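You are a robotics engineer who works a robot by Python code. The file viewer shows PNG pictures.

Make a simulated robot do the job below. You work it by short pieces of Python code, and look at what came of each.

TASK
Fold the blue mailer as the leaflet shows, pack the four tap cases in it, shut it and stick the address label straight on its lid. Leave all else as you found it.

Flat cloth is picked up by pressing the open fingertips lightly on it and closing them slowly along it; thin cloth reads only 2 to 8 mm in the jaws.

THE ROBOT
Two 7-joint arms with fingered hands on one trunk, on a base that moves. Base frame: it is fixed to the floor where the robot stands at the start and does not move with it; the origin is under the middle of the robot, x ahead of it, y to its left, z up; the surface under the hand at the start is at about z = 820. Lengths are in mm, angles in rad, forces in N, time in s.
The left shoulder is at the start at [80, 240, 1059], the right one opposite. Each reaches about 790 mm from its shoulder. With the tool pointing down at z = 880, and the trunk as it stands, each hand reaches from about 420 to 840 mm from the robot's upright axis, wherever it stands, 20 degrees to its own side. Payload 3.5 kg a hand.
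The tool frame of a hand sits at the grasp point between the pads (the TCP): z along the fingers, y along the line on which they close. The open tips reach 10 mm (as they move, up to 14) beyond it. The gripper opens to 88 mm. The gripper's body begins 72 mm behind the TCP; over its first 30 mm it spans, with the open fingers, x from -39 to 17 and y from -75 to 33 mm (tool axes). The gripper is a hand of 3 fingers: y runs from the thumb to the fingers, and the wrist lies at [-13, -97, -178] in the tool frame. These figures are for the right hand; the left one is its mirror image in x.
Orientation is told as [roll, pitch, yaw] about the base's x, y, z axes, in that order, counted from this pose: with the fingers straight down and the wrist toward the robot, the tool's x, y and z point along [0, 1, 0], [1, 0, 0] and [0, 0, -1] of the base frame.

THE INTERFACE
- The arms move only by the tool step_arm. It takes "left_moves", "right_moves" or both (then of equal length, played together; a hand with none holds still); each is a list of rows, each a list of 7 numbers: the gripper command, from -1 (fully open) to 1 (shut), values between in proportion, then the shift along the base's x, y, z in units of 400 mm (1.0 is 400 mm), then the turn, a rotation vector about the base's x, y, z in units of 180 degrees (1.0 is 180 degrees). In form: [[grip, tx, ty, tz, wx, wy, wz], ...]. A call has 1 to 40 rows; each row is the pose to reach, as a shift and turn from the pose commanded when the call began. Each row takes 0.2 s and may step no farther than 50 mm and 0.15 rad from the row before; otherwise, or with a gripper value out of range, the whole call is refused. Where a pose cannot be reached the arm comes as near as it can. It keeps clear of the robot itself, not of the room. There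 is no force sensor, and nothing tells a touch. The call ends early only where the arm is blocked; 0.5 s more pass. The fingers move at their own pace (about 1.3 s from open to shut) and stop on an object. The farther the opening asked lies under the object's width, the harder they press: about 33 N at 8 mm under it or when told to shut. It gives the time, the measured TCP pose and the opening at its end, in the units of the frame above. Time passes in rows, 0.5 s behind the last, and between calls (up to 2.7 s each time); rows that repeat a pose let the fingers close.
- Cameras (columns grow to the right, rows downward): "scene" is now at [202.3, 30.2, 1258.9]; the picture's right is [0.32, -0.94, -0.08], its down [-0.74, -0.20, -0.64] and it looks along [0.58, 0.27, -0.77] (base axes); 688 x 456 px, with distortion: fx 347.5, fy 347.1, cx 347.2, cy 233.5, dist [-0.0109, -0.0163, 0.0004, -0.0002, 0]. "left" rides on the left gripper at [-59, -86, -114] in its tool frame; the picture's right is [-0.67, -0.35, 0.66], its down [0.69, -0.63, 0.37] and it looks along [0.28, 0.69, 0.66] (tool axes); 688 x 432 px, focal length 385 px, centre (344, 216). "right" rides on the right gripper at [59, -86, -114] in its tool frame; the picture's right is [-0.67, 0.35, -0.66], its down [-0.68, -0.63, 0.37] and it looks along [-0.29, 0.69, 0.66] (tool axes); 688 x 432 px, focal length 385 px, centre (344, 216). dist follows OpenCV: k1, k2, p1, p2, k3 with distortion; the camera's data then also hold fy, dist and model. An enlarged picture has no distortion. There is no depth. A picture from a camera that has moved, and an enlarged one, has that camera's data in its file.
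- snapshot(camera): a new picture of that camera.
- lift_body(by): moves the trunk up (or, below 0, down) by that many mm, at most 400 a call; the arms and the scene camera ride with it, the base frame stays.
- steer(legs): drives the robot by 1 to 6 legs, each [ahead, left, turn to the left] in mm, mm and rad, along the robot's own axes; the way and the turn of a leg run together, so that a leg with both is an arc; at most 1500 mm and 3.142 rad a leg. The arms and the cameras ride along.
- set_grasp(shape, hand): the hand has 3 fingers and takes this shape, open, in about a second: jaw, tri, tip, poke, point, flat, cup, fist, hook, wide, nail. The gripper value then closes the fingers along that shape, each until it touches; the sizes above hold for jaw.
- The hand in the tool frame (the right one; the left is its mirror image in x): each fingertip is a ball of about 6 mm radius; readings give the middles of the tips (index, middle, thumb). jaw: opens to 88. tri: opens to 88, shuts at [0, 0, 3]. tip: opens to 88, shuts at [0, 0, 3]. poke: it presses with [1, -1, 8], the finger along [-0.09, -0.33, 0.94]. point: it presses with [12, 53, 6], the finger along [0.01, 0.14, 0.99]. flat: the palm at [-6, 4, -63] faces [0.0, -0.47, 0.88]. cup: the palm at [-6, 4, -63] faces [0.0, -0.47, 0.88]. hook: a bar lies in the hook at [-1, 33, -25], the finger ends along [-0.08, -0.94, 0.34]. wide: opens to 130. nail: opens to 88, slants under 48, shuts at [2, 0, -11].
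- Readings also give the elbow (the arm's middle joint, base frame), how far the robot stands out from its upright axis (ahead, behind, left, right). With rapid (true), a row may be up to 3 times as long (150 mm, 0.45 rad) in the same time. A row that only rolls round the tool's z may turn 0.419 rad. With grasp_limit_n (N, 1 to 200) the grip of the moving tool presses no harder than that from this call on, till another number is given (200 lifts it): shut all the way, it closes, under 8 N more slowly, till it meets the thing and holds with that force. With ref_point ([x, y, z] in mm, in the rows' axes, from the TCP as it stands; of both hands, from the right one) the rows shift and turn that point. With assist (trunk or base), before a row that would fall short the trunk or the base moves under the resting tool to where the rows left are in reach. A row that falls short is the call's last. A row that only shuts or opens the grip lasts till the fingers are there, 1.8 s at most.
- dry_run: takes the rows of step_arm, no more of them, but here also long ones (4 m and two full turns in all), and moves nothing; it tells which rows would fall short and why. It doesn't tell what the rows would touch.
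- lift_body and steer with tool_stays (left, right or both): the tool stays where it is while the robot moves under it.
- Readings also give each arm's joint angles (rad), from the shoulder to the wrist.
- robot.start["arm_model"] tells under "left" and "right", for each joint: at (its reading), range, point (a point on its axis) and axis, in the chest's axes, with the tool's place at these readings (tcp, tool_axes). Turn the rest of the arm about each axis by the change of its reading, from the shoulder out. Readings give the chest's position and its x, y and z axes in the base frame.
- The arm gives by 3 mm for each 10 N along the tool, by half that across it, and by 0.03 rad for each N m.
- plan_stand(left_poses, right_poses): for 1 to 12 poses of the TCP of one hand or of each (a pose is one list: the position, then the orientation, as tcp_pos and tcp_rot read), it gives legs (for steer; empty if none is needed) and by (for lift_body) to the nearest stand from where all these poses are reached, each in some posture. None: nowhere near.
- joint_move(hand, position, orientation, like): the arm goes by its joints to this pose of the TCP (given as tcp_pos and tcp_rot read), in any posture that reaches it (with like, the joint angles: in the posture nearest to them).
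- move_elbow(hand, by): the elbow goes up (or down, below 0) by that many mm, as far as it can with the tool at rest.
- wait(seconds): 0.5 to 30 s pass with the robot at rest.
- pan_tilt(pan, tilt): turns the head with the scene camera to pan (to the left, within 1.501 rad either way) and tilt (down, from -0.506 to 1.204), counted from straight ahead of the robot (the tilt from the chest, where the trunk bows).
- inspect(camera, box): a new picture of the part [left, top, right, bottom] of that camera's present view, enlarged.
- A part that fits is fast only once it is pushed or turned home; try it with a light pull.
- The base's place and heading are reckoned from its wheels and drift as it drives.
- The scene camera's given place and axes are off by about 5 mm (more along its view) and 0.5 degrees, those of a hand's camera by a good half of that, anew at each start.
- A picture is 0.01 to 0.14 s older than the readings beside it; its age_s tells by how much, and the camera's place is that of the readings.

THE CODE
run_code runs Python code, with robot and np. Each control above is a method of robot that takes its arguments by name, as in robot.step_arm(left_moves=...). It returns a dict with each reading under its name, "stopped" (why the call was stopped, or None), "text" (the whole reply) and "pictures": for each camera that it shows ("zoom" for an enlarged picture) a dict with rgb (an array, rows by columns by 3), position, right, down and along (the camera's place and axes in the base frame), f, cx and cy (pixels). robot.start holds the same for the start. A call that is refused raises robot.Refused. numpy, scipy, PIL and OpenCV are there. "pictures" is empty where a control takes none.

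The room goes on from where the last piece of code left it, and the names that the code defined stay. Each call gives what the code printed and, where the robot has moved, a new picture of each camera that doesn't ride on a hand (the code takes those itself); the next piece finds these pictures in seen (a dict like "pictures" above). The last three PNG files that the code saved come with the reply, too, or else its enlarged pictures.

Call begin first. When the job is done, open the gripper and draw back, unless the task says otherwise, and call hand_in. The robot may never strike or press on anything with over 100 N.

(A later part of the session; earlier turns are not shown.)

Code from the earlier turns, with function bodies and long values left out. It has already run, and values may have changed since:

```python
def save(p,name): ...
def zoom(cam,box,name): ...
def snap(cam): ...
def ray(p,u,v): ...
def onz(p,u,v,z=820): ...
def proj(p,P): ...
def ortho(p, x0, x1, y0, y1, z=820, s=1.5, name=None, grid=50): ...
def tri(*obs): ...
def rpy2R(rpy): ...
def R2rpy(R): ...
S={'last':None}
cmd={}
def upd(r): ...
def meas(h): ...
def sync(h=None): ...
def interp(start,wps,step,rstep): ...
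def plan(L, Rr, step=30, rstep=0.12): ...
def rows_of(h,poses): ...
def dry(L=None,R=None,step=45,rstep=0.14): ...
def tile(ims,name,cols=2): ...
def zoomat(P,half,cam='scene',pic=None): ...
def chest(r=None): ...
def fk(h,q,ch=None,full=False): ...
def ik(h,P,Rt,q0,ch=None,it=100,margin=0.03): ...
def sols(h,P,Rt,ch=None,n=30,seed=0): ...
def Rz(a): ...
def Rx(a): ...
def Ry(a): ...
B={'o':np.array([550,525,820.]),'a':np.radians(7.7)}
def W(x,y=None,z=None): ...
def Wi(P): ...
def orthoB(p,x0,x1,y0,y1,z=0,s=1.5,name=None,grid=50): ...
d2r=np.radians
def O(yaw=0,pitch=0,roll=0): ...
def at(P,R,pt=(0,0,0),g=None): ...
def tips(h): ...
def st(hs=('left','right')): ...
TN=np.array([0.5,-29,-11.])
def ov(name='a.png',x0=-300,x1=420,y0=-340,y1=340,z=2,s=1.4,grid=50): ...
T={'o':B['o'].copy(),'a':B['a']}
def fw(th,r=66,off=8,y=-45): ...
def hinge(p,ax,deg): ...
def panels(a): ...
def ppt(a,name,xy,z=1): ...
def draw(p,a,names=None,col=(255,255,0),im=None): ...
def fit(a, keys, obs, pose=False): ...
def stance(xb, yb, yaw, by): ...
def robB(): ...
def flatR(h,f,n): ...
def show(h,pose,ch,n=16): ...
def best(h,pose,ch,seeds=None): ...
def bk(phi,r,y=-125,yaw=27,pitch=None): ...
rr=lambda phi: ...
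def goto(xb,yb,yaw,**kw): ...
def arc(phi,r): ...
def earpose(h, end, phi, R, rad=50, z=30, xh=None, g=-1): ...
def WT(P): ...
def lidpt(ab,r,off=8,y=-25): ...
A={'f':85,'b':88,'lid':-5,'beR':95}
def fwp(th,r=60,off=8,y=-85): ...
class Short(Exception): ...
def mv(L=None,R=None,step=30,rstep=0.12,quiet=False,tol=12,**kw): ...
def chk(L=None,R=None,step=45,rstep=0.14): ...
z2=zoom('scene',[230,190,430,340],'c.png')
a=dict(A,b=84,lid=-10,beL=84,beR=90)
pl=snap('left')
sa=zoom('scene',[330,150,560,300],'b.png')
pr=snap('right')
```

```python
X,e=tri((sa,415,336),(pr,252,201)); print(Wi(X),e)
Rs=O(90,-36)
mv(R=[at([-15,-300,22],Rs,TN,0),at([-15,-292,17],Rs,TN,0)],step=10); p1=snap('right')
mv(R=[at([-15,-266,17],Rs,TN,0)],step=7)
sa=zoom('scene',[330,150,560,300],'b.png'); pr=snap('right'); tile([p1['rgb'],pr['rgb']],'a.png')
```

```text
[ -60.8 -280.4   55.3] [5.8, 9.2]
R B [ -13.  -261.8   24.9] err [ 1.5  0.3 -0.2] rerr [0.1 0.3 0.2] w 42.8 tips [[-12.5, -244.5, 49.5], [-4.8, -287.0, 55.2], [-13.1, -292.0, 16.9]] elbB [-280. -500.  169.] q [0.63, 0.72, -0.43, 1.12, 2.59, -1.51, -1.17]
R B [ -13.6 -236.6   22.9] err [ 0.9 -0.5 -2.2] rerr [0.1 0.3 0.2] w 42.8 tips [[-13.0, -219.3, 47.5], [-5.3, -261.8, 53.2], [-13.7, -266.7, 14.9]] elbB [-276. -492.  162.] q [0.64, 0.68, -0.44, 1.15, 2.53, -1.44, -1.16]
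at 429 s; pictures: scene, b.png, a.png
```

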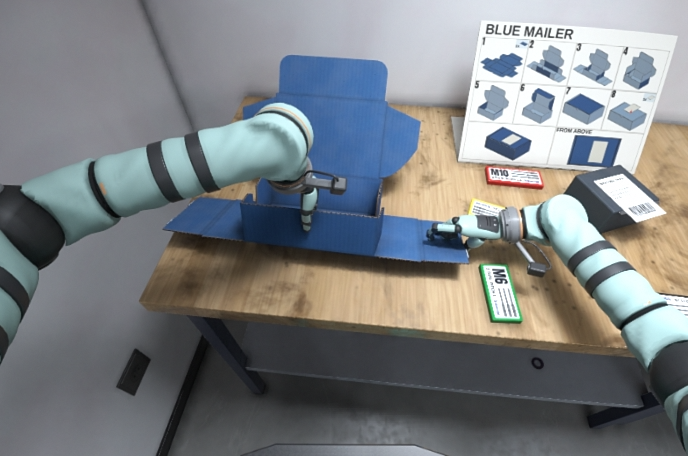

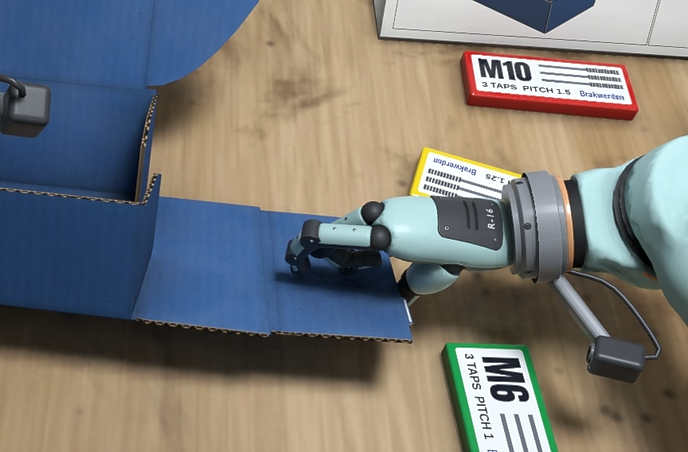

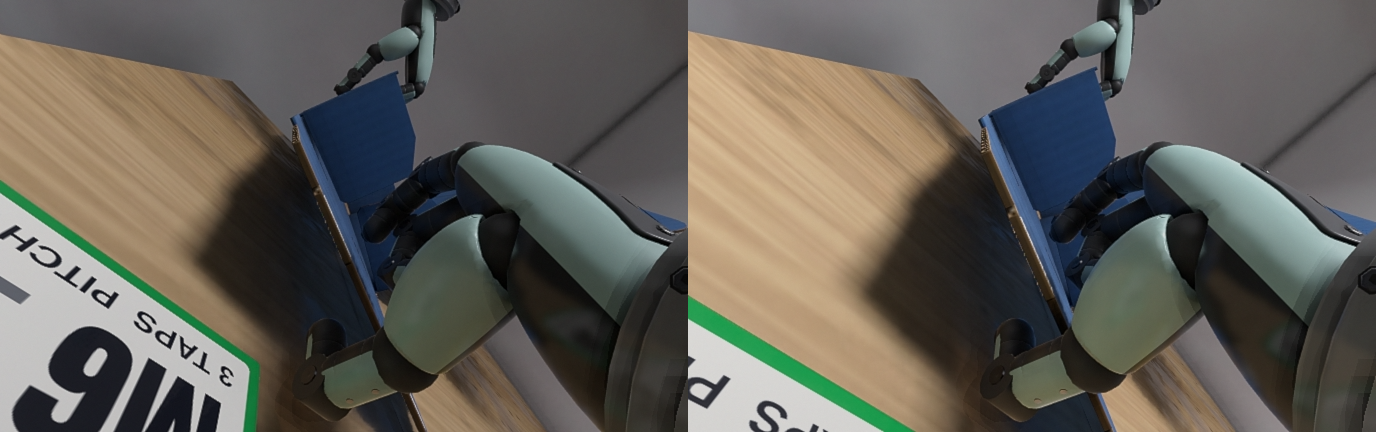

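```python
mv(L=[at([-64,0,80],O(0,11)),at([-76,0,52],O(0,5))],R=[at([-15,-267,22],Rs,TN,0),at([-12,-266,28],Rs,TN,0)],step=10,quiet=True)
mv(L=[(None,None,0.4),(None,None,0.0)],quiet=True,grasp_limit_n=200)
mv(L=[at([-76,0,105],O(0,0),g=0),at([-15,55,120],O(-88),g=-0.7),at([-5,55,25],O(-88),g=-0.7)],quiet=True)
mv(L=at([-5,55,4],O(-88)),step=7)
sa=zoom('scene',[190,140,530,365],'b.png'); pr=snap('right'); a=dict(A,sR=12,iR=4); tile([draw(sa,a),pr['rgb']],'a.png')
```

```text
L B [-5.  53.7 11.1] err [ 0.  -1.3  7.1] rerr [-0.5 -0.1 -0.1] w 71.7 tips [[-8.6, 9.6, 8.8], [5.2, 11.4, 9.4], [-6.4, 97.8, 8.7]] elbB [-267.  241.  234.] q [1.08, 0.57, -0.9, 0.99, 2.14, -1.44, -0.87]
at 439 s; pictures: scene, b.png, a.png
```

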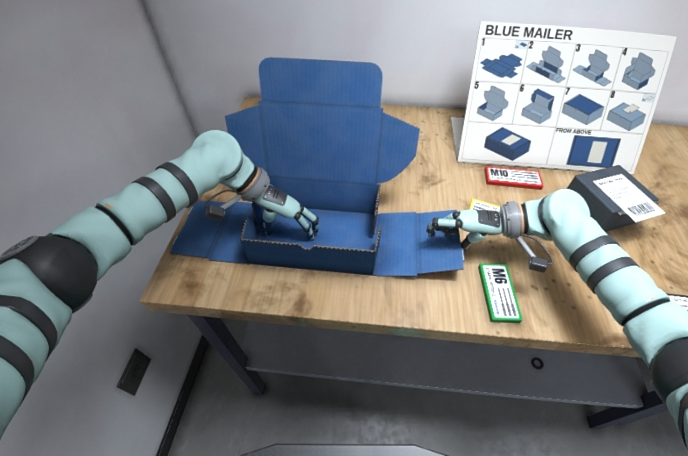

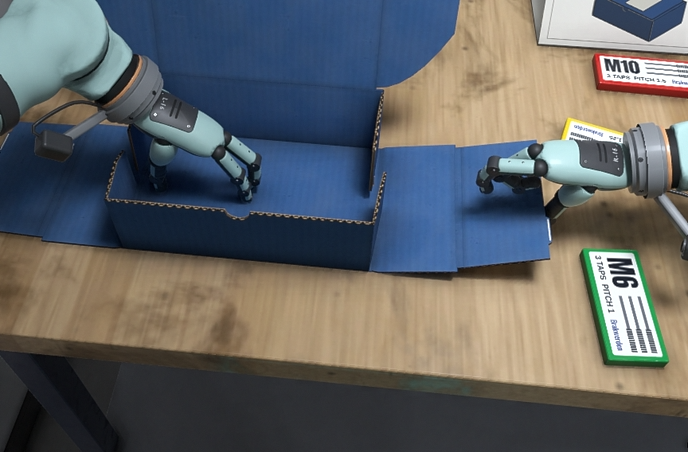

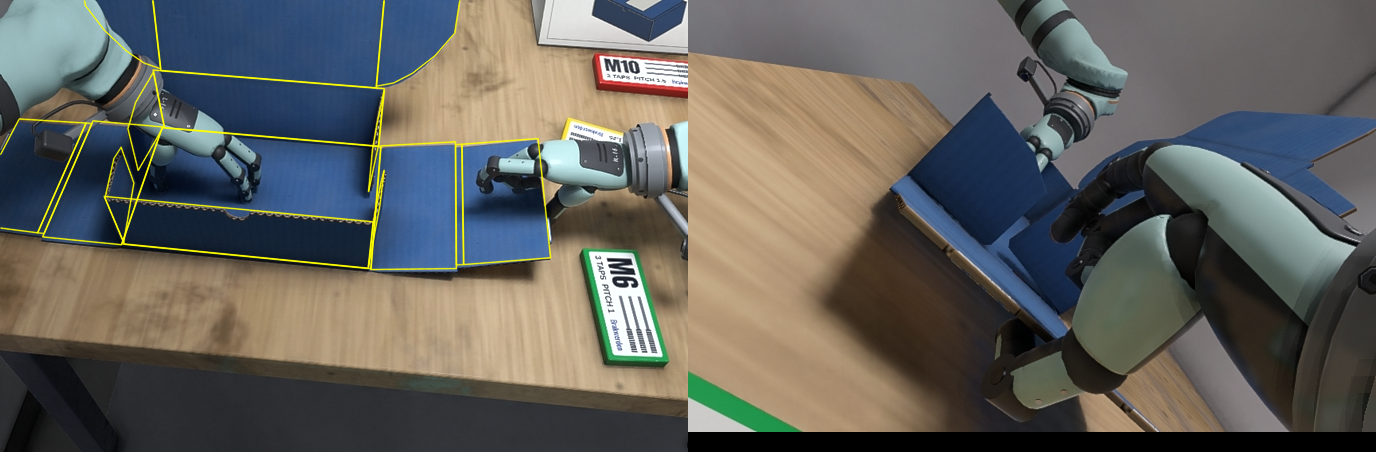

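```python
B['o']=W(-2,0,0)
def sw(phi,r,s=-1,x=-5,pitch=-33,yaw=90):
    t=d2r(phi); return at([x,s*(119+r*np.cos(t)),1+r*np.sin(t)],O(-s*yaw,pitch),TN*[-s,1,1],0)
mv(R=[sw(f,r) for f,r in ((17,149),(25,147),(33,145),(42,143),(51,141),(60,139))],step=12); p1=snap('right')
mv(R=[sw(f,r) for f,r in ((68,138),(76,137),(84,136),(92,135),(100,134))],step=12); st(['left'])
sa=zoom('scene',[270,140,500,292],'b.png'); pr=snap('right'); pl=snap('left'); a=dict(A,sR=88,iR=32,feR=90); tile([draw(sa,a,['sR','iR','tR']),pr['rgb'],p1['rgb'],draw(pl,a,['sR','iR','tR'])],'a.png')
```

```text
R B [  -3.6 -158.1  127.1] err [ 0.9  0.1 -0.8] rerr [ 0.  -0.1  0.2] w 43.7 tips [[-3.2, -139.5, 150.8], [4.4, -181.6, 158.8], [-3.5, -188.5, 121.6]] elbB [-238. -482.  197.] q [0.81, 0.71, -0.52, 1.4, 2.34, -1.25, -0.82]
R B [ -4.1 -65.7 140.4] err [ 0.4 -0.3  0.9] rerr [ 0.  -0.1  0.2] w 43.0 tips [[-3.7, -47.1, 164.1], [3.9, -89.2, 172.1], [-3.9, -94.8, 134.4]] elbB [-208. -429.  202.] q [0.94, 0.56, -0.63, 1.36, 2.18, -1.1, -0.75]
L B [-3.2 52.7 10.9] err [-0.2 -2.3  6.9] rerr [-0.4 -0.   0.1] w 73.6 tips [[-6.0, 11.7, 7.4], [7.9, 11.4, 9.3], [-4.3, 94.1, 7.7]] elbB [-265.  242.  236.] q [1.09, 0.57, -0.9, 0.98, 2.14, -1.44, -0.87]
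at 445 s; pictures: scene, b.png, a.png
```

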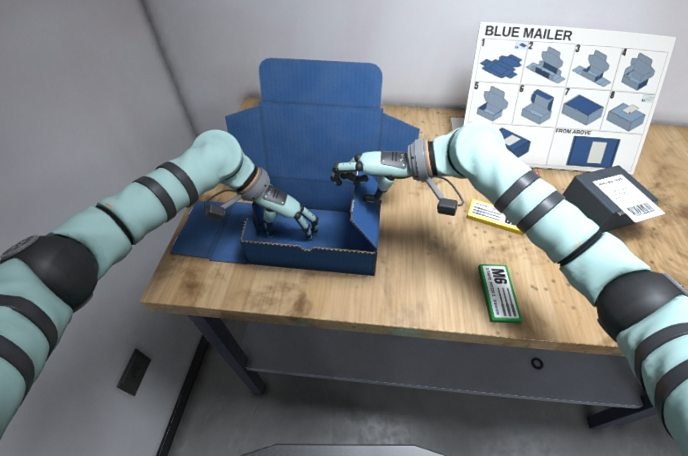

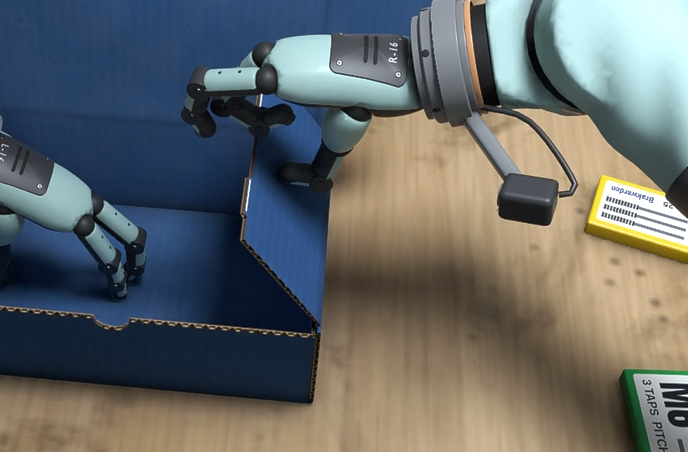

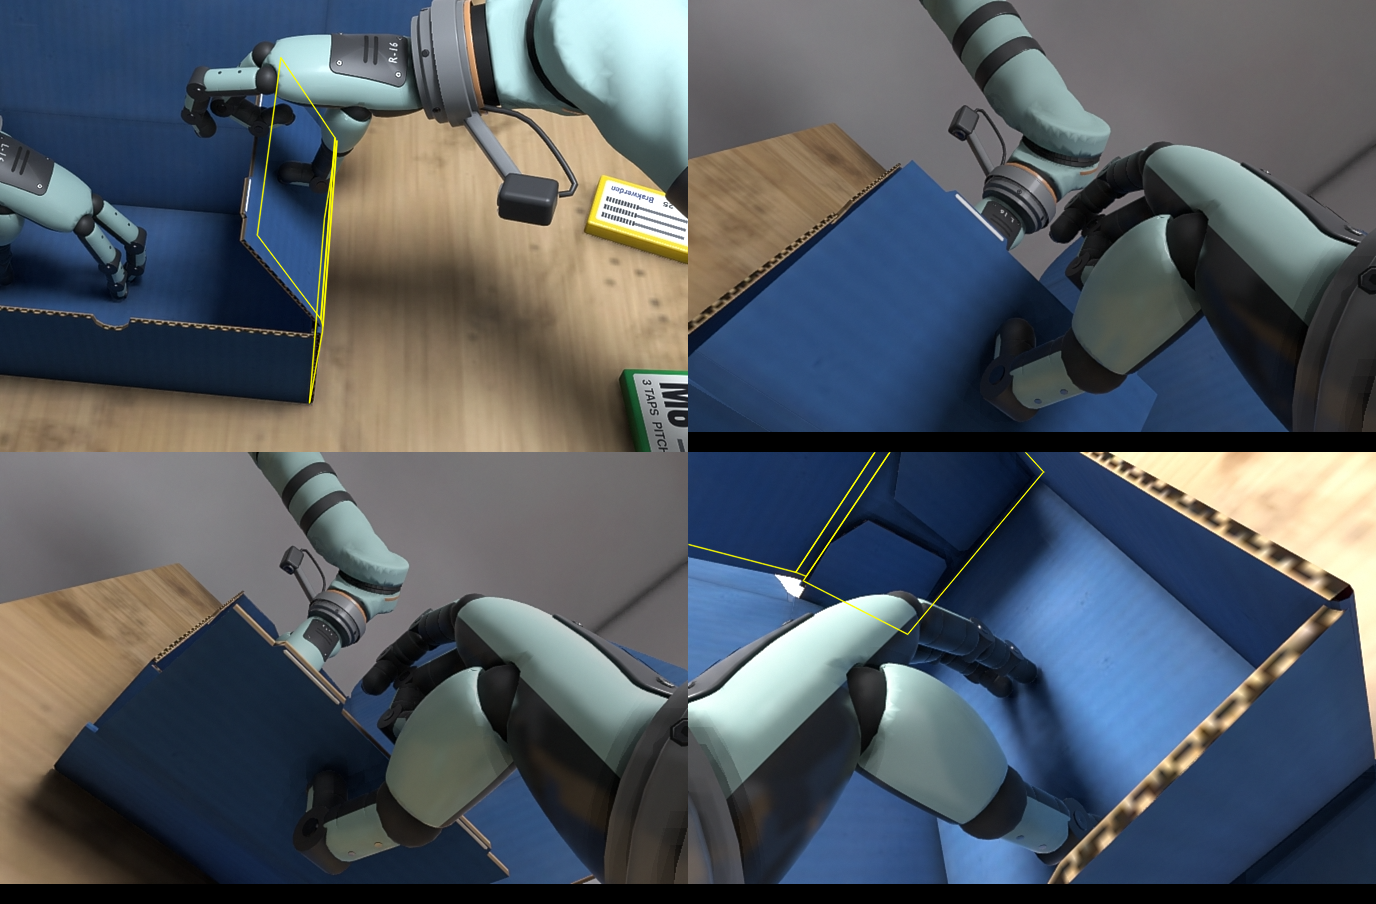

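```python
mv(R=[sw(f,r) for f,r in ((88,137),(76,140),(64,143),(54,147),(50,160),(48,200),(48,240))],step=15,quiet=True)
upd(robot.set_grasp(shape='jaw',hand='right')); cmd['right'][2]=-1; st(['right'])
sa=zoom('scene',[270,140,500,292],'b.png'); pr=snap('right'); a=dict(A,sR=55,iR=0,feR=85); tile([draw(sa,a,['sR','iR','tR']),draw(pr,a,['sR','iR','tR'])],'a.png')
```

```text
R B [  -3.4 -249.1  185.4] err [ 1.1  0.2 -0.5] rerr [ 0.1 -0.1  0.3] w 79.4 tips [[-7.1, -208.4, 208.6], [5.6, -210.2, 206.3], [-4.6, -288.8, 156.8]] elbB [-251. -536.  237.] q [0.79, 0.93, -0.43, 1.45, 2.58, -1.42, -0.78]
at 450 s; pictures: scene, b.png, a.png
```

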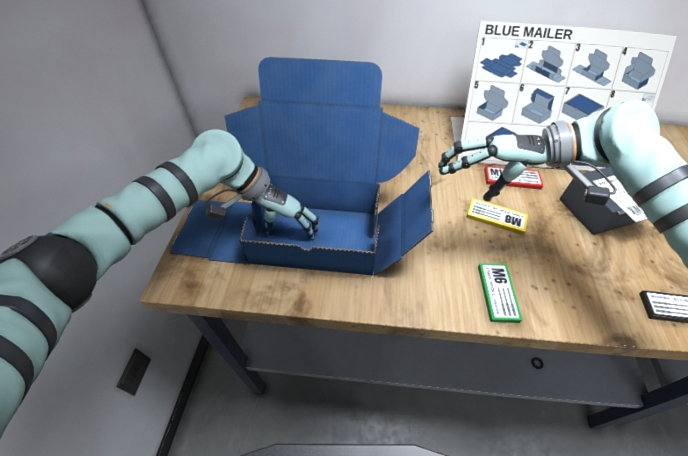

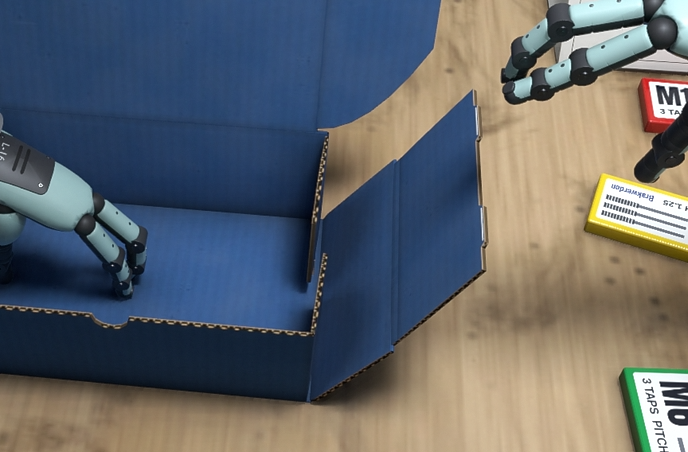

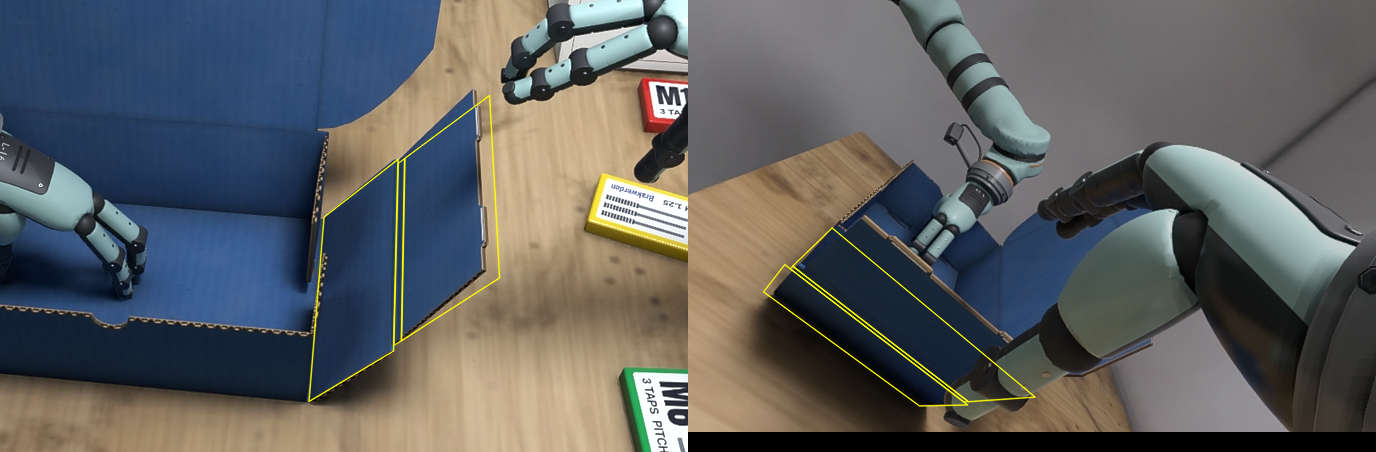

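```python
def jw(u,z,pitch,sep,s=-1,x=0,du=0,dz=0):
    g=float(np.clip(1-2*(sep-12)/88,-1,1))
    return at([x,s*(119-u-du),z+dz],O(-s*90,pitch),(2*s,sep/2,2.5),g)
ROLL=[(-77,111,-45,100),(-56,124,-46,100),(-34,131,-47,100),(-10,134,-48,100),(16,132,-48,95),(36,122,-48,85),(48,108,-42,74),(54,90.6,-30,70.4),(53.7,72.5,-20,64.6),(47,56,-11,55),(35.8,43.5,-5,43),(25,37,-2,32),(13.5,34,0,20.5)]
pre=[jw(-135,175,-42,100),jw(-125,118,-45,100)]
chk(R=pre+[jw(*p) for p in ROLL])
mv(R=pre,step=20,quiet=True)
mv(R=[jw(*p) for p in ROLL[:8]],step=10,rstep=0.07); st(['left'])
sa=zoom('scene',[270,140,500,292],'b.png'); pr=snap('right'); pl=snap('left'); tile([pr['rgb'],pl['rgb']],'a.png')
```

```text
R B [ -1.6 -96.1  73.1] err [ 0.4  0.6 -2.1] rerr [ 0.  -0.1  0.2] w 62.6 tips [[-6.6, -63.0, 87.9], [8.3, -60.4, 89.6], [-1.9, -128.4, 51.0]] elbB [-241. -404.  153.] q [0.78, 0.39, -0.37, 1.26, 2.01, -1.36, -0.78]
L B [-2.3 54.6  9.7] err [ 0.7 -0.4  5.7] rerr [-0.6 -0.2  0. ] w 71.8 tips [[-5.5, 11.2, 7.2], [8.1, 17.7, 8.0], [-3.0, 97.8, 5.7]] elbB [-267.  241.  240.] q [1.1, 0.58, -0.93, 0.99, 2.16, -1.41, -0.88]
at 458 s; pictures: scene, b.png, a.png
```

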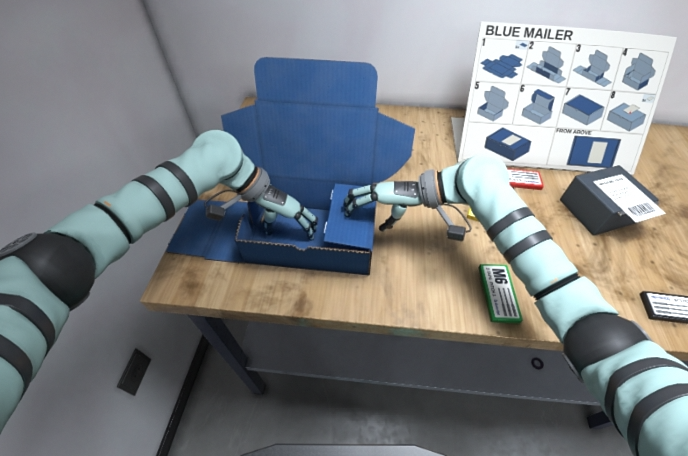

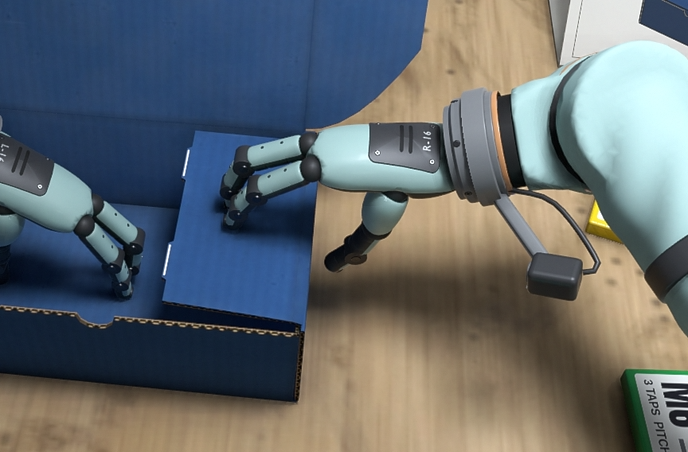

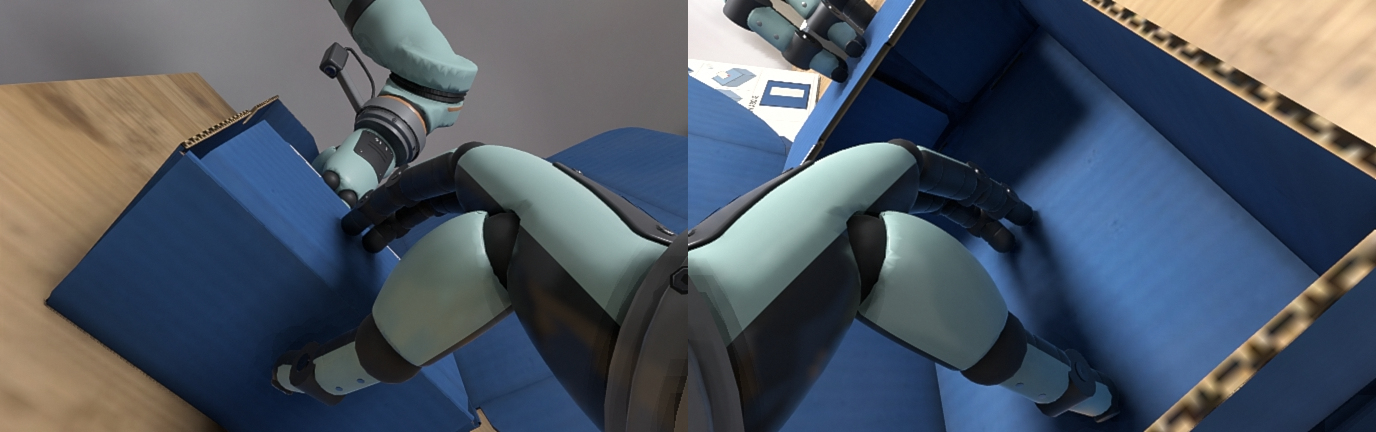

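```python
a=dict(A,sR=90,iR=88)
fit(a,['iR','f'],[(sa,'floor',(-76,-119),(297,401)),(sa,'f',(-153,0),(97,317)),(sa,'f',(-153,-116.5),(299,333)),(sa,'iR',(-70.5,-278.5),(163,300)),(sa,'iR',(70.5,-278.5),(195,131))],pose=True)
st(); tile([draw(sa,a),draw(pr,a,['sR','iR','tR','f'])],'a.png')
```

```text
['iR', 'f'] [87.8 88.2 -3.1  9.8  1. ] res [-0.3 -0.3 -1.6 -0.5 -0.2  0.1  2.1  2.   0.  -1.8]
L B [ 1.6 44.8  9.7] err [ 0.7 -0.4  5.7] rerr [-0.6 -0.2  0. ] w 71.8 tips [[-2.5, 1.5, 7.2], [11.2, 7.8, 8.0], [1.5, 88.0, 5.7]] elbB [-260.  235.  240.] q [1.1, 0.58, -0.93, 0.99, 2.16, -1.41, -0.88]
R B [  -0.3 -105.9   73.1] err [ 0.4  0.6 -2.1] rerr [ 0.  -0.1  0.2] w 62.6 tips [[-4.8, -72.7, 87.9], [10.2, -70.4, 89.6], [-1.2, -138.2, 51.0]] elbB [-245. -410.  153.] q [0.78, 0.39, -0.37, 1.26, 2.01, -1.36, -0.78]
at 458 s; pictures: a.png
```

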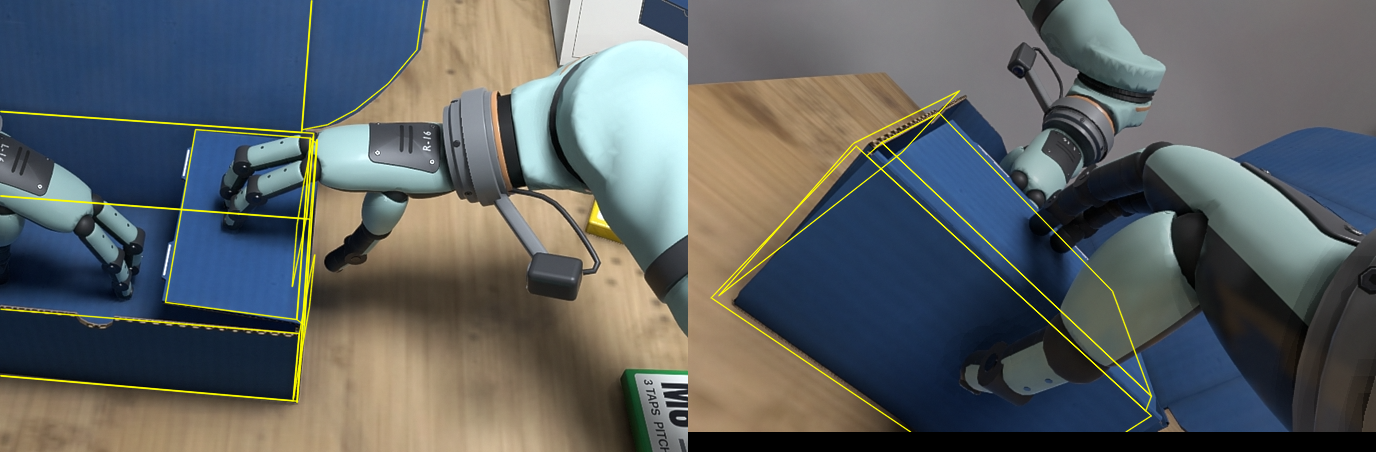

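```python
mv(R=[jw(*p,x=3) for p in ROLL[7:9]],step=5,rstep=0.06); p1=snap('right'); l1=snap('left')
mv(R=[jw(*p,x=3) for p in ROLL[9:11]],step=5,rstep=0.06); st(['left'])
sa=zoom('scene',[290,160,420,290],'b.png'); pr=snap('right'); pl=snap('left'); tile([p1['rgb'],l1['rgb'],pr['rgb'],pl['rgb']],'a.png')
```

```text
R B [  1.6 -96.6  67.2] err [ 0.6 -0.1  3.4] rerr [ 0.2 -0.1 -0.1] w 51.8 tips [[-3.0, -64.7, 75.8], [9.9, -63.3, 76.3], [1.5, -126.3, 54.3]] elbB [-229. -403.  172.] q [0.87, 0.4, -0.47, 1.24, 1.91, -1.38, -0.65]
R B [   1.7 -103.9   45.6] err [0.7 0.9 1.5] rerr [ 0.1 -0.1  0.1] w 35.9 tips [[-3.5, -80.7, 44.1], [10.9, -79.5, 45.0], [1.7, -127.9, 41.7]] elbB [-210. -394.  192.] q [0.96, 0.42, -0.61, 1.23, 1.77, -1.45, -0.47]
L B [ 1.6 44.7  9.6] err [ 0.8 -0.5  5.6] rerr [-0.5 -0.2  0. ] w 71.7 tips [[-2.4, 1.4, 7.0], [11.3, 7.7, 7.8], [1.6, 87.9, 5.7]] elbB [-258.  240.  237.] q [1.09, 0.58, -0.93, 0.99, 2.16, -1.41, -0.88]
at 462 s; pictures: scene, b.png, a.png
```

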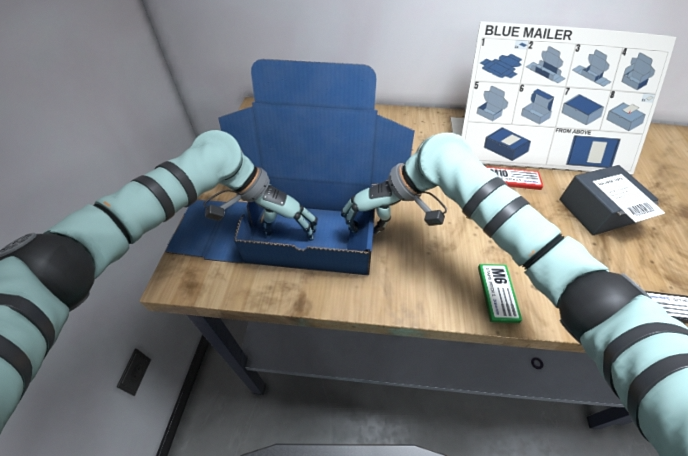

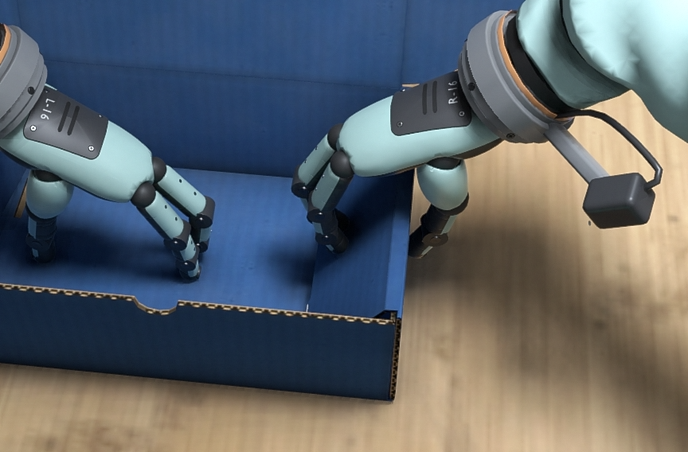

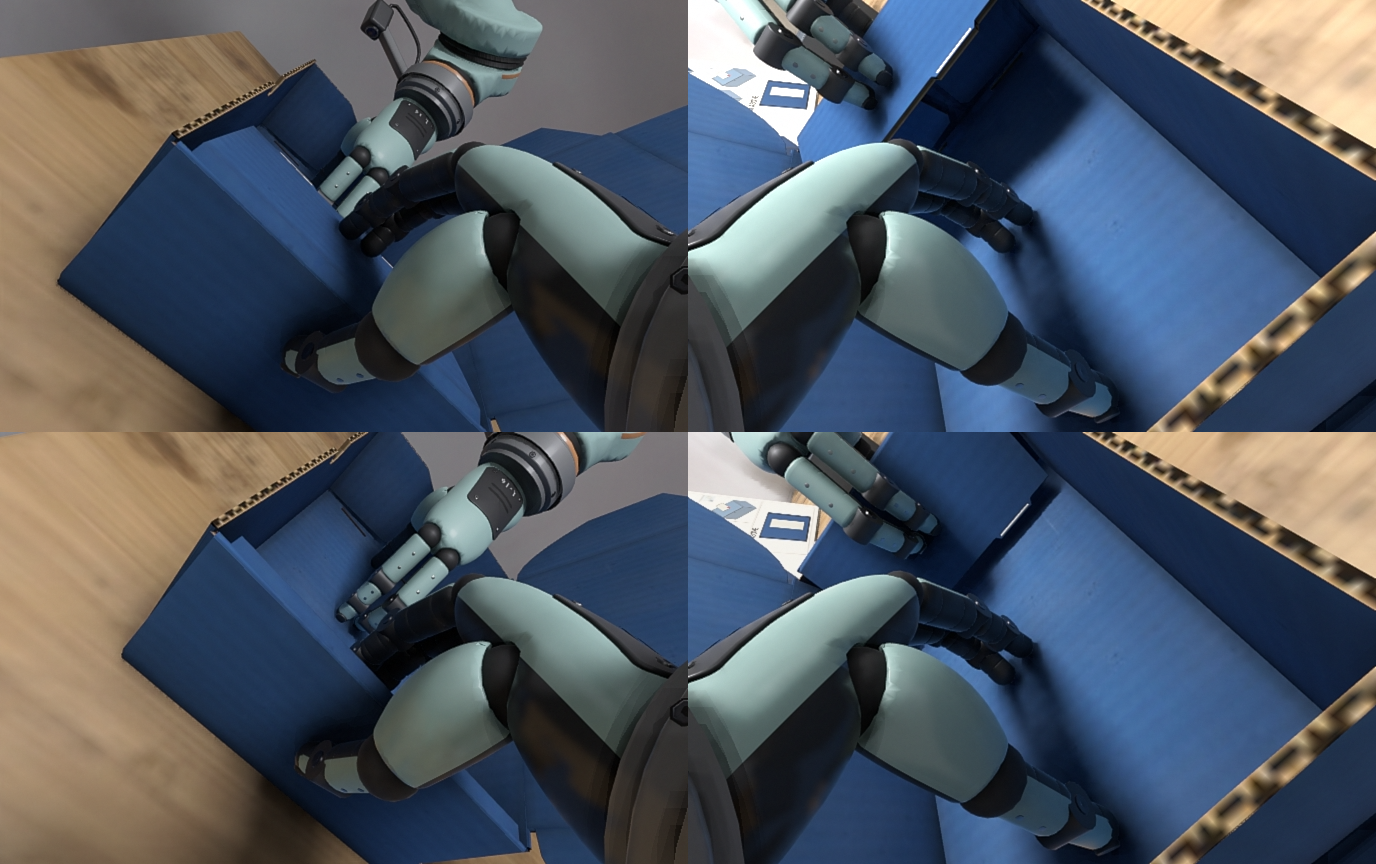

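```python
mv(R=[jw(*p,x=3) for p in ROLL[11:]],step=3,rstep=0.06); l1=snap('left')
mv(R=[jw(10,32,0,13,x=3),jw(9.5,32,0,12,x=3)],step=3); upd(robot.wait(seconds=0.7)); st(['right'])
pl=snap('left'); z=zoomat(W(0,-110,10),110,'left',pl); pr=snap('right'); sa=zoom('scene',[290,160,420,290],'b.png'); tile([l1['rgb'],pl['rgb'],z['rgb'],pr['rgb']],'a.png')
```

```text
R B [   2.4 -114.1   40.7] err [1.4 1.6 4.2] rerr [ 0.5 -0.3  0. ] w 19.6 tips [[-1.7, -100.1, 38.7], [10.9, -100.3, 39.6], [2.5, -126.9, 39.7]] elbB [-207. -394.  199.] q [0.98, 0.43, -0.65, 1.22, 1.75, -1.49, -0.42]
R B [   4.  -115.4   38. ] err [3.  0.1 3.5] rerr [ 0.1 -0.1 -0.2] w 17.6 tips [[-6.8, -107.3, 37.1], [12.5, -106.7, 38.9], [1.9, -127.4, 37.1]] elbB [-207. -395.  202.] q [0.98, 0.43, -0.65, 1.22, 1.75, -1.49, -0.42]
R B [   1.8 -116.8   38. ] err [ 0.8 -1.3  3.5] rerr [-0.1 -0.1 -0.1] w 12.0 tips [[-2.9, -109.6, 37.1], [10.3, -108.4, 38.7], [1.6, -124.6, 37.9]] elbB [-209. -397.  197.] q [0.98, 0.43, -0.66, 1.22, 1.75, -1.49, -0.42]
at 465 s; pictures: scene, b.png, a.png
```

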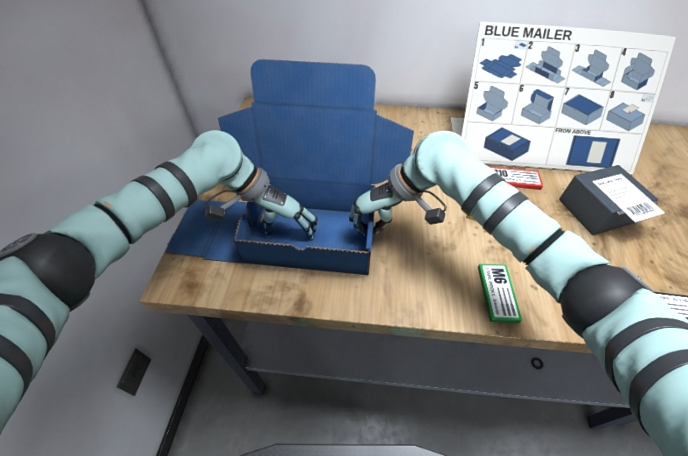

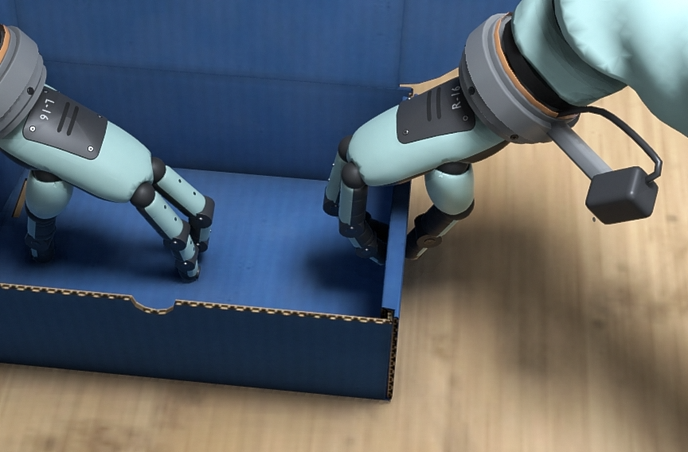

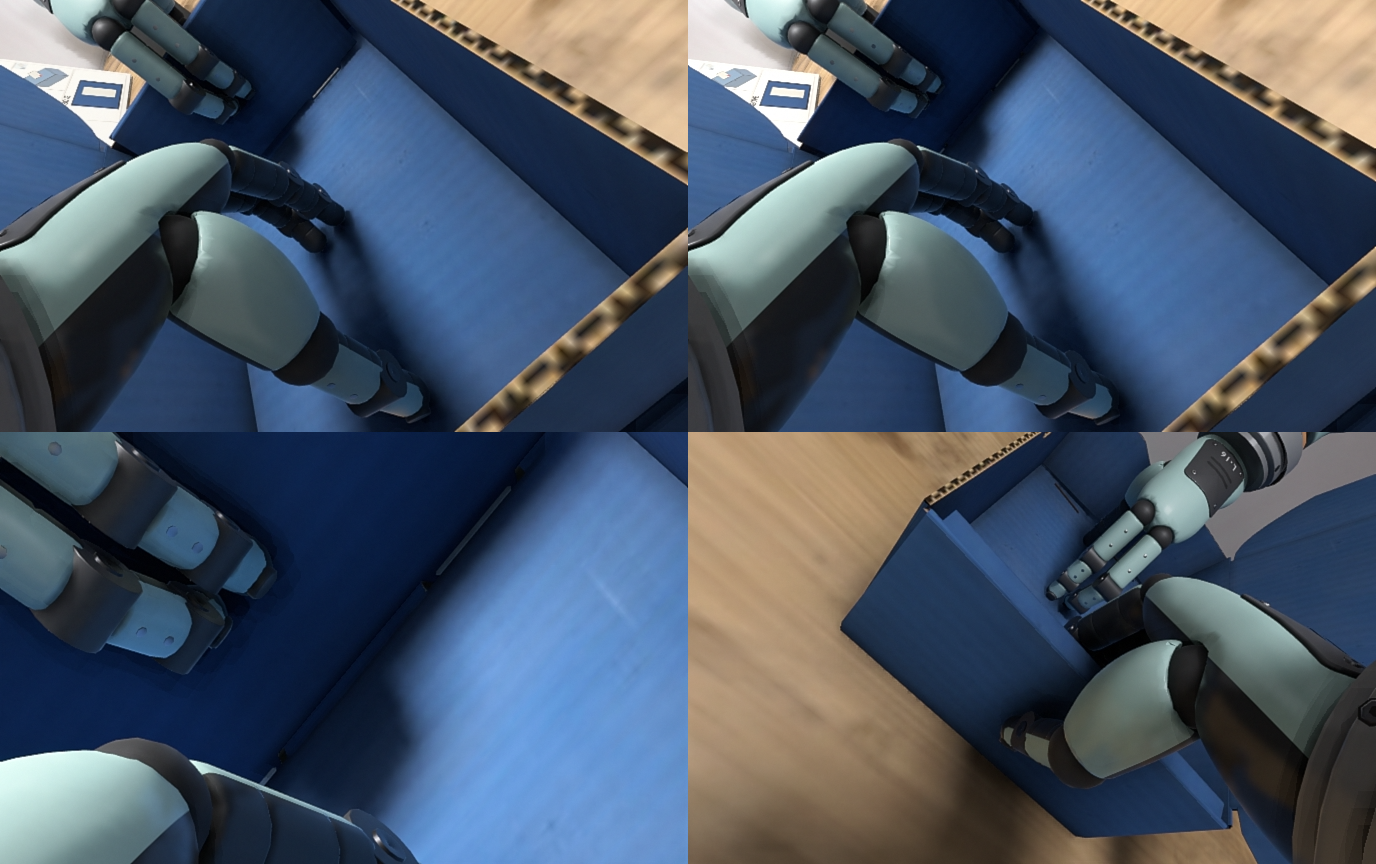

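```python
c=cmd['right']
mv(R=[(None,None,0.75),(None,None,0.5),(None,None,0.3)]); upd(robot.wait(seconds=0.7))
pl=snap('left'); z=zoomat(W(0,-110,10),110,'left',pl); pr=snap('right'); sa=zoom('scene',[290,160,420,290],'b.png'); tile([z['rgb'],pr['rgb']],'a.png')
```

```text
R B [   1.4 -115.2   34.6] err [0.4 0.3 0.1] rerr [ 0.1  0.3 -0. ] w 30.2 tips [[-4.2, -94.6, 31.7], [10.4, -93.8, 31.3], [1.5, -137.0, 31.9]] elbB [-208. -397.  200.] q [0.98, 0.43, -0.66, 1.22, 1.75, -1.49, -0.42]
at 468 s; pictures: scene, b.png, a.png
```

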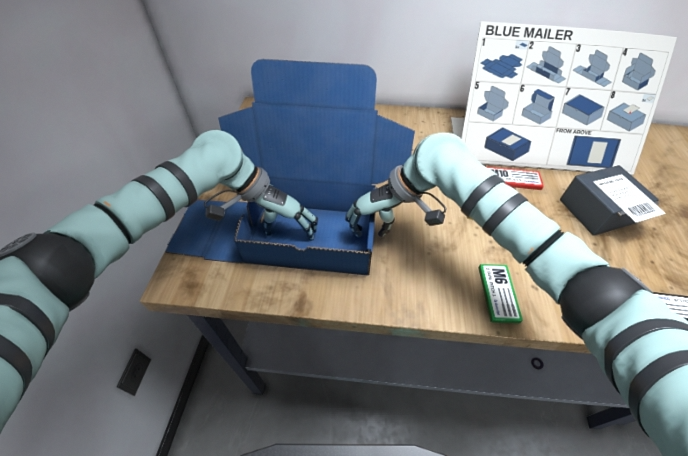

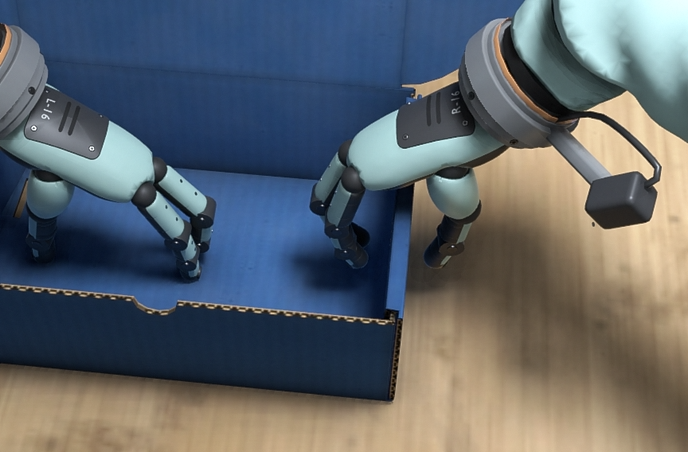

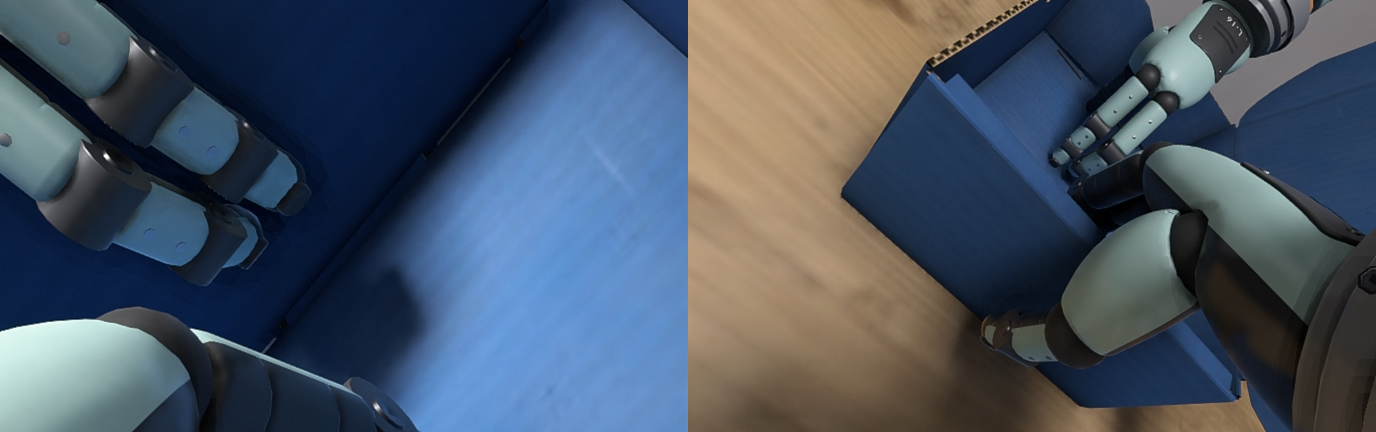

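```python
A.update(sR=90,iR=180,beR=90,feR=90,b=89,f=89)
mv(L=[at([-5,50,120],O(-88)),at([-60,190,170],O(-80,-10))],R=[at([2,-115,120],O(90),g=0.3),at([-60,-100,150],O(50),g=-0.2)],quiet=True)
upd(robot.set_grasp(shape='nail',hand='left')); cmd['left'][2]=-1
mv(R=at([-76,0,150],O(0,5),g=-0.2),L=(None,None,0))
sa=zoom('scene',[150,45,490,300],'b.png'); pr=snap('right'); tile([draw(sa,A),draw(pr,A)],'a.png')
print(WT(B['o']),np.degrees(B['a']-T['a']),robB())
```

```text
L B [-60.3 189.8 167.8] err [-0.3 -0.2 -2.2] rerr [-0.   0.1 -0.1] w 42.4 tips [[-56.5, 165.9, 183.7], [-54.1, 200.2, 205.6], [-66.4, 217.3, 173.5]] elbB [-352.  373.  308.] q [0.96, 1.18, -0.7, 1.46, 2.57, -1.54, -0.72]
R B [-74.4   1.3 148.9] err [ 1.6  1.3 -1.1] rerr [ 0.1 -0.  -0.1] w 51.8 tips [[-42.9, 5.3, 143.2], [-43.3, -8.1, 143.0], [-107.5, 1.4, 148.5]] elbB [-171. -295.  281.] q [1.38, 0.24, -1.04, 1.6, 1.49, -2.25, 2.31]
[-63.1  13.8   0. ] 0.9693349394114458 [-540.6 -124.6    5.7]
at 475 s; pictures: scene, b.png, a.png
```

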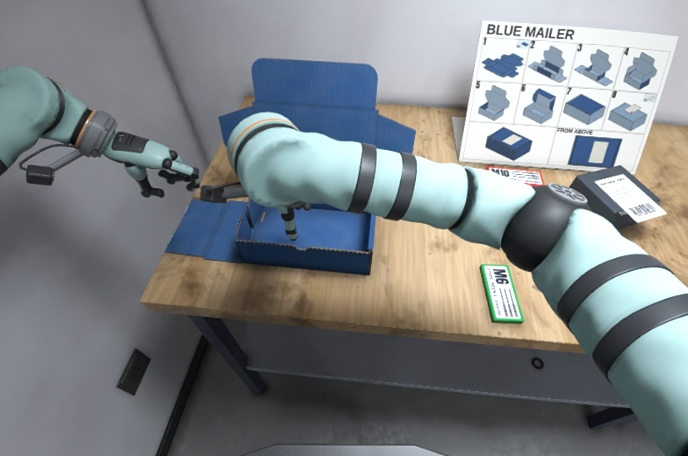

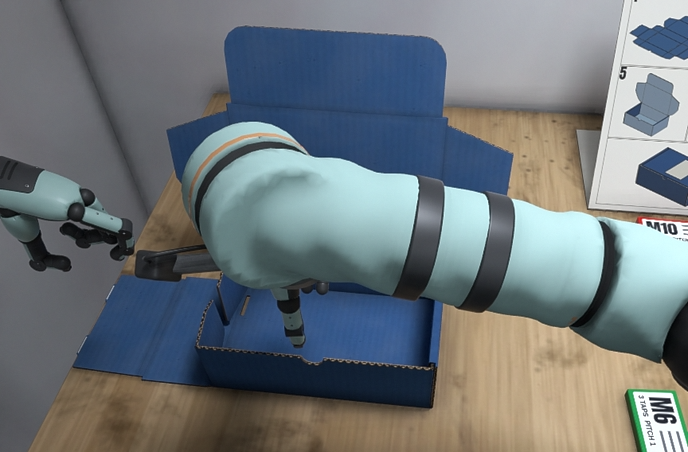

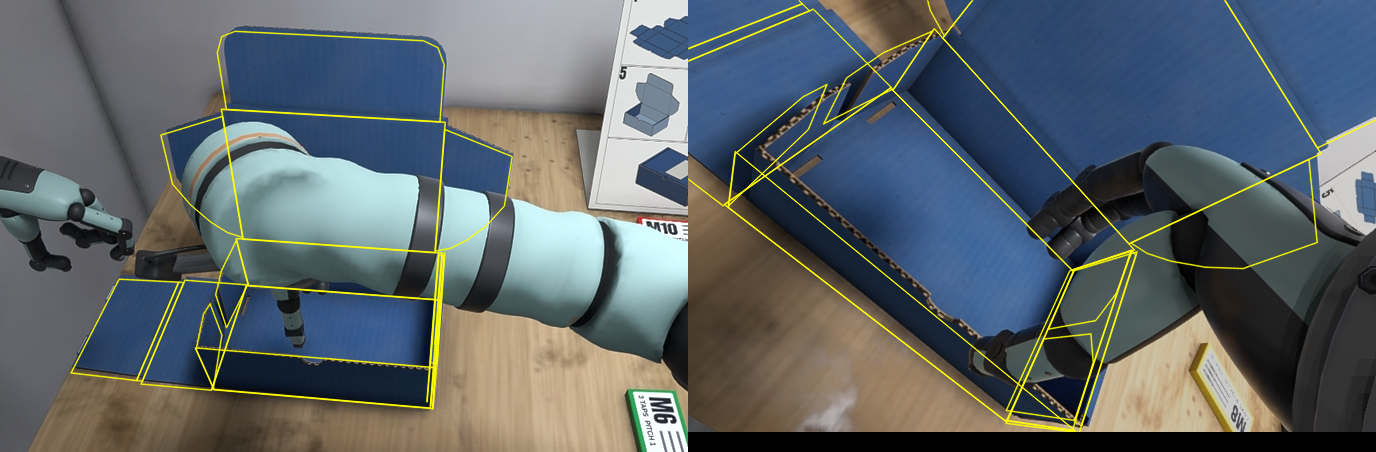

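```python
B['o']=W(2,-2,0); B['a']-=d2r(0.6)
mv(R=[at([-73,0,50],O(0,5),g=-0.2)],quiet=True)
mv(R=[(None,None,0.5),(None,None,1)],grasp_limit_n=15,quiet=True); upd(robot.wait(seconds=0.5)); st(['right'])
mv(R=at([-73,0,54],O(0,5)),quiet=True)
B['a']=T['a']; B['o']=T['o']+Rz(T['a'])@[-75,-125,0]
mv(R=at([-73,0,54],O(0,5)),step=10)
mv(R=[at([-61,0,80],O(0,11)),at([-46,0,101],O(0,18))],step=10)
Rsl=O(-90,-36); TNL=TN*[-1,1,1]
print(robB()); chk(L=[at([-15,315,50],Rsl,TNL,0),at([-15,266,17],Rsl,TNL,0)])
mv(L=at([-15,315,50],Rsl,TNL,0),step=20)
sa=zoom('scene',[190,140,420,290],'b.png'); pl=snap('left'); save(pl,'a.png')
```

```text
R B [-71.8   1.8  49.4] err [ 1.2  1.8 -0.6] rerr [-0.2 -0.1 -0.1] w 0.1 tips [[-71.0, 6.0, 46.0], [-67.9, -7.3, 47.2], [-79.5, 2.2, 47.9]] elbB [-192. -298.  227.] q [1.22, 0.2, -1.16, 1.49, 1.17, -1.98, 2.16]
R B [-73.    0.5  53.3] err [-0.   0.5 -0.7] rerr [-0.2  0.3  0. ] w 0.1 tips [[-72.6, 4.1, 50.5], [-68.9, -9.8, 51.0], [-82.0, -0.9, 52.3]] elbB [-182. -299.  219.] q [1.03, 0.61, -1.11, 1.97, 1.23, -2.05, 2.19]
R B [-44.5  -0.4 101.9] err [ 1.5 -0.4  0.9] rerr [ 0.2 -0.2 -0.2] w 0.1 tips [[-44.6, 3.2, 99.1], [-41.0, -10.7, 98.7], [-53.3, -2.0, 102.3]] elbB [-161. -289.  263.] q [1.18, 0.62, -0.99, 1.78, 1.6, -2.07, 2.05]
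[-526.5    5.     6.7]
L B [-15.6 284.8  56.9] err [-1.1 -0.3 -1.2] rerr [ 0.1  0.1 -0.2] w 43.2 tips [[-15.5, 267.9, 82.6], [-7.5, 309.5, 86.8], [-14.9, 315.2, 48.9]] elbB [-274.  397.  213.] q [0.95, 0.6, -0.39, 0.58, 2.76, -2.1, -1.08]
at 487 s; pictures: scene, b.png, a.png
```

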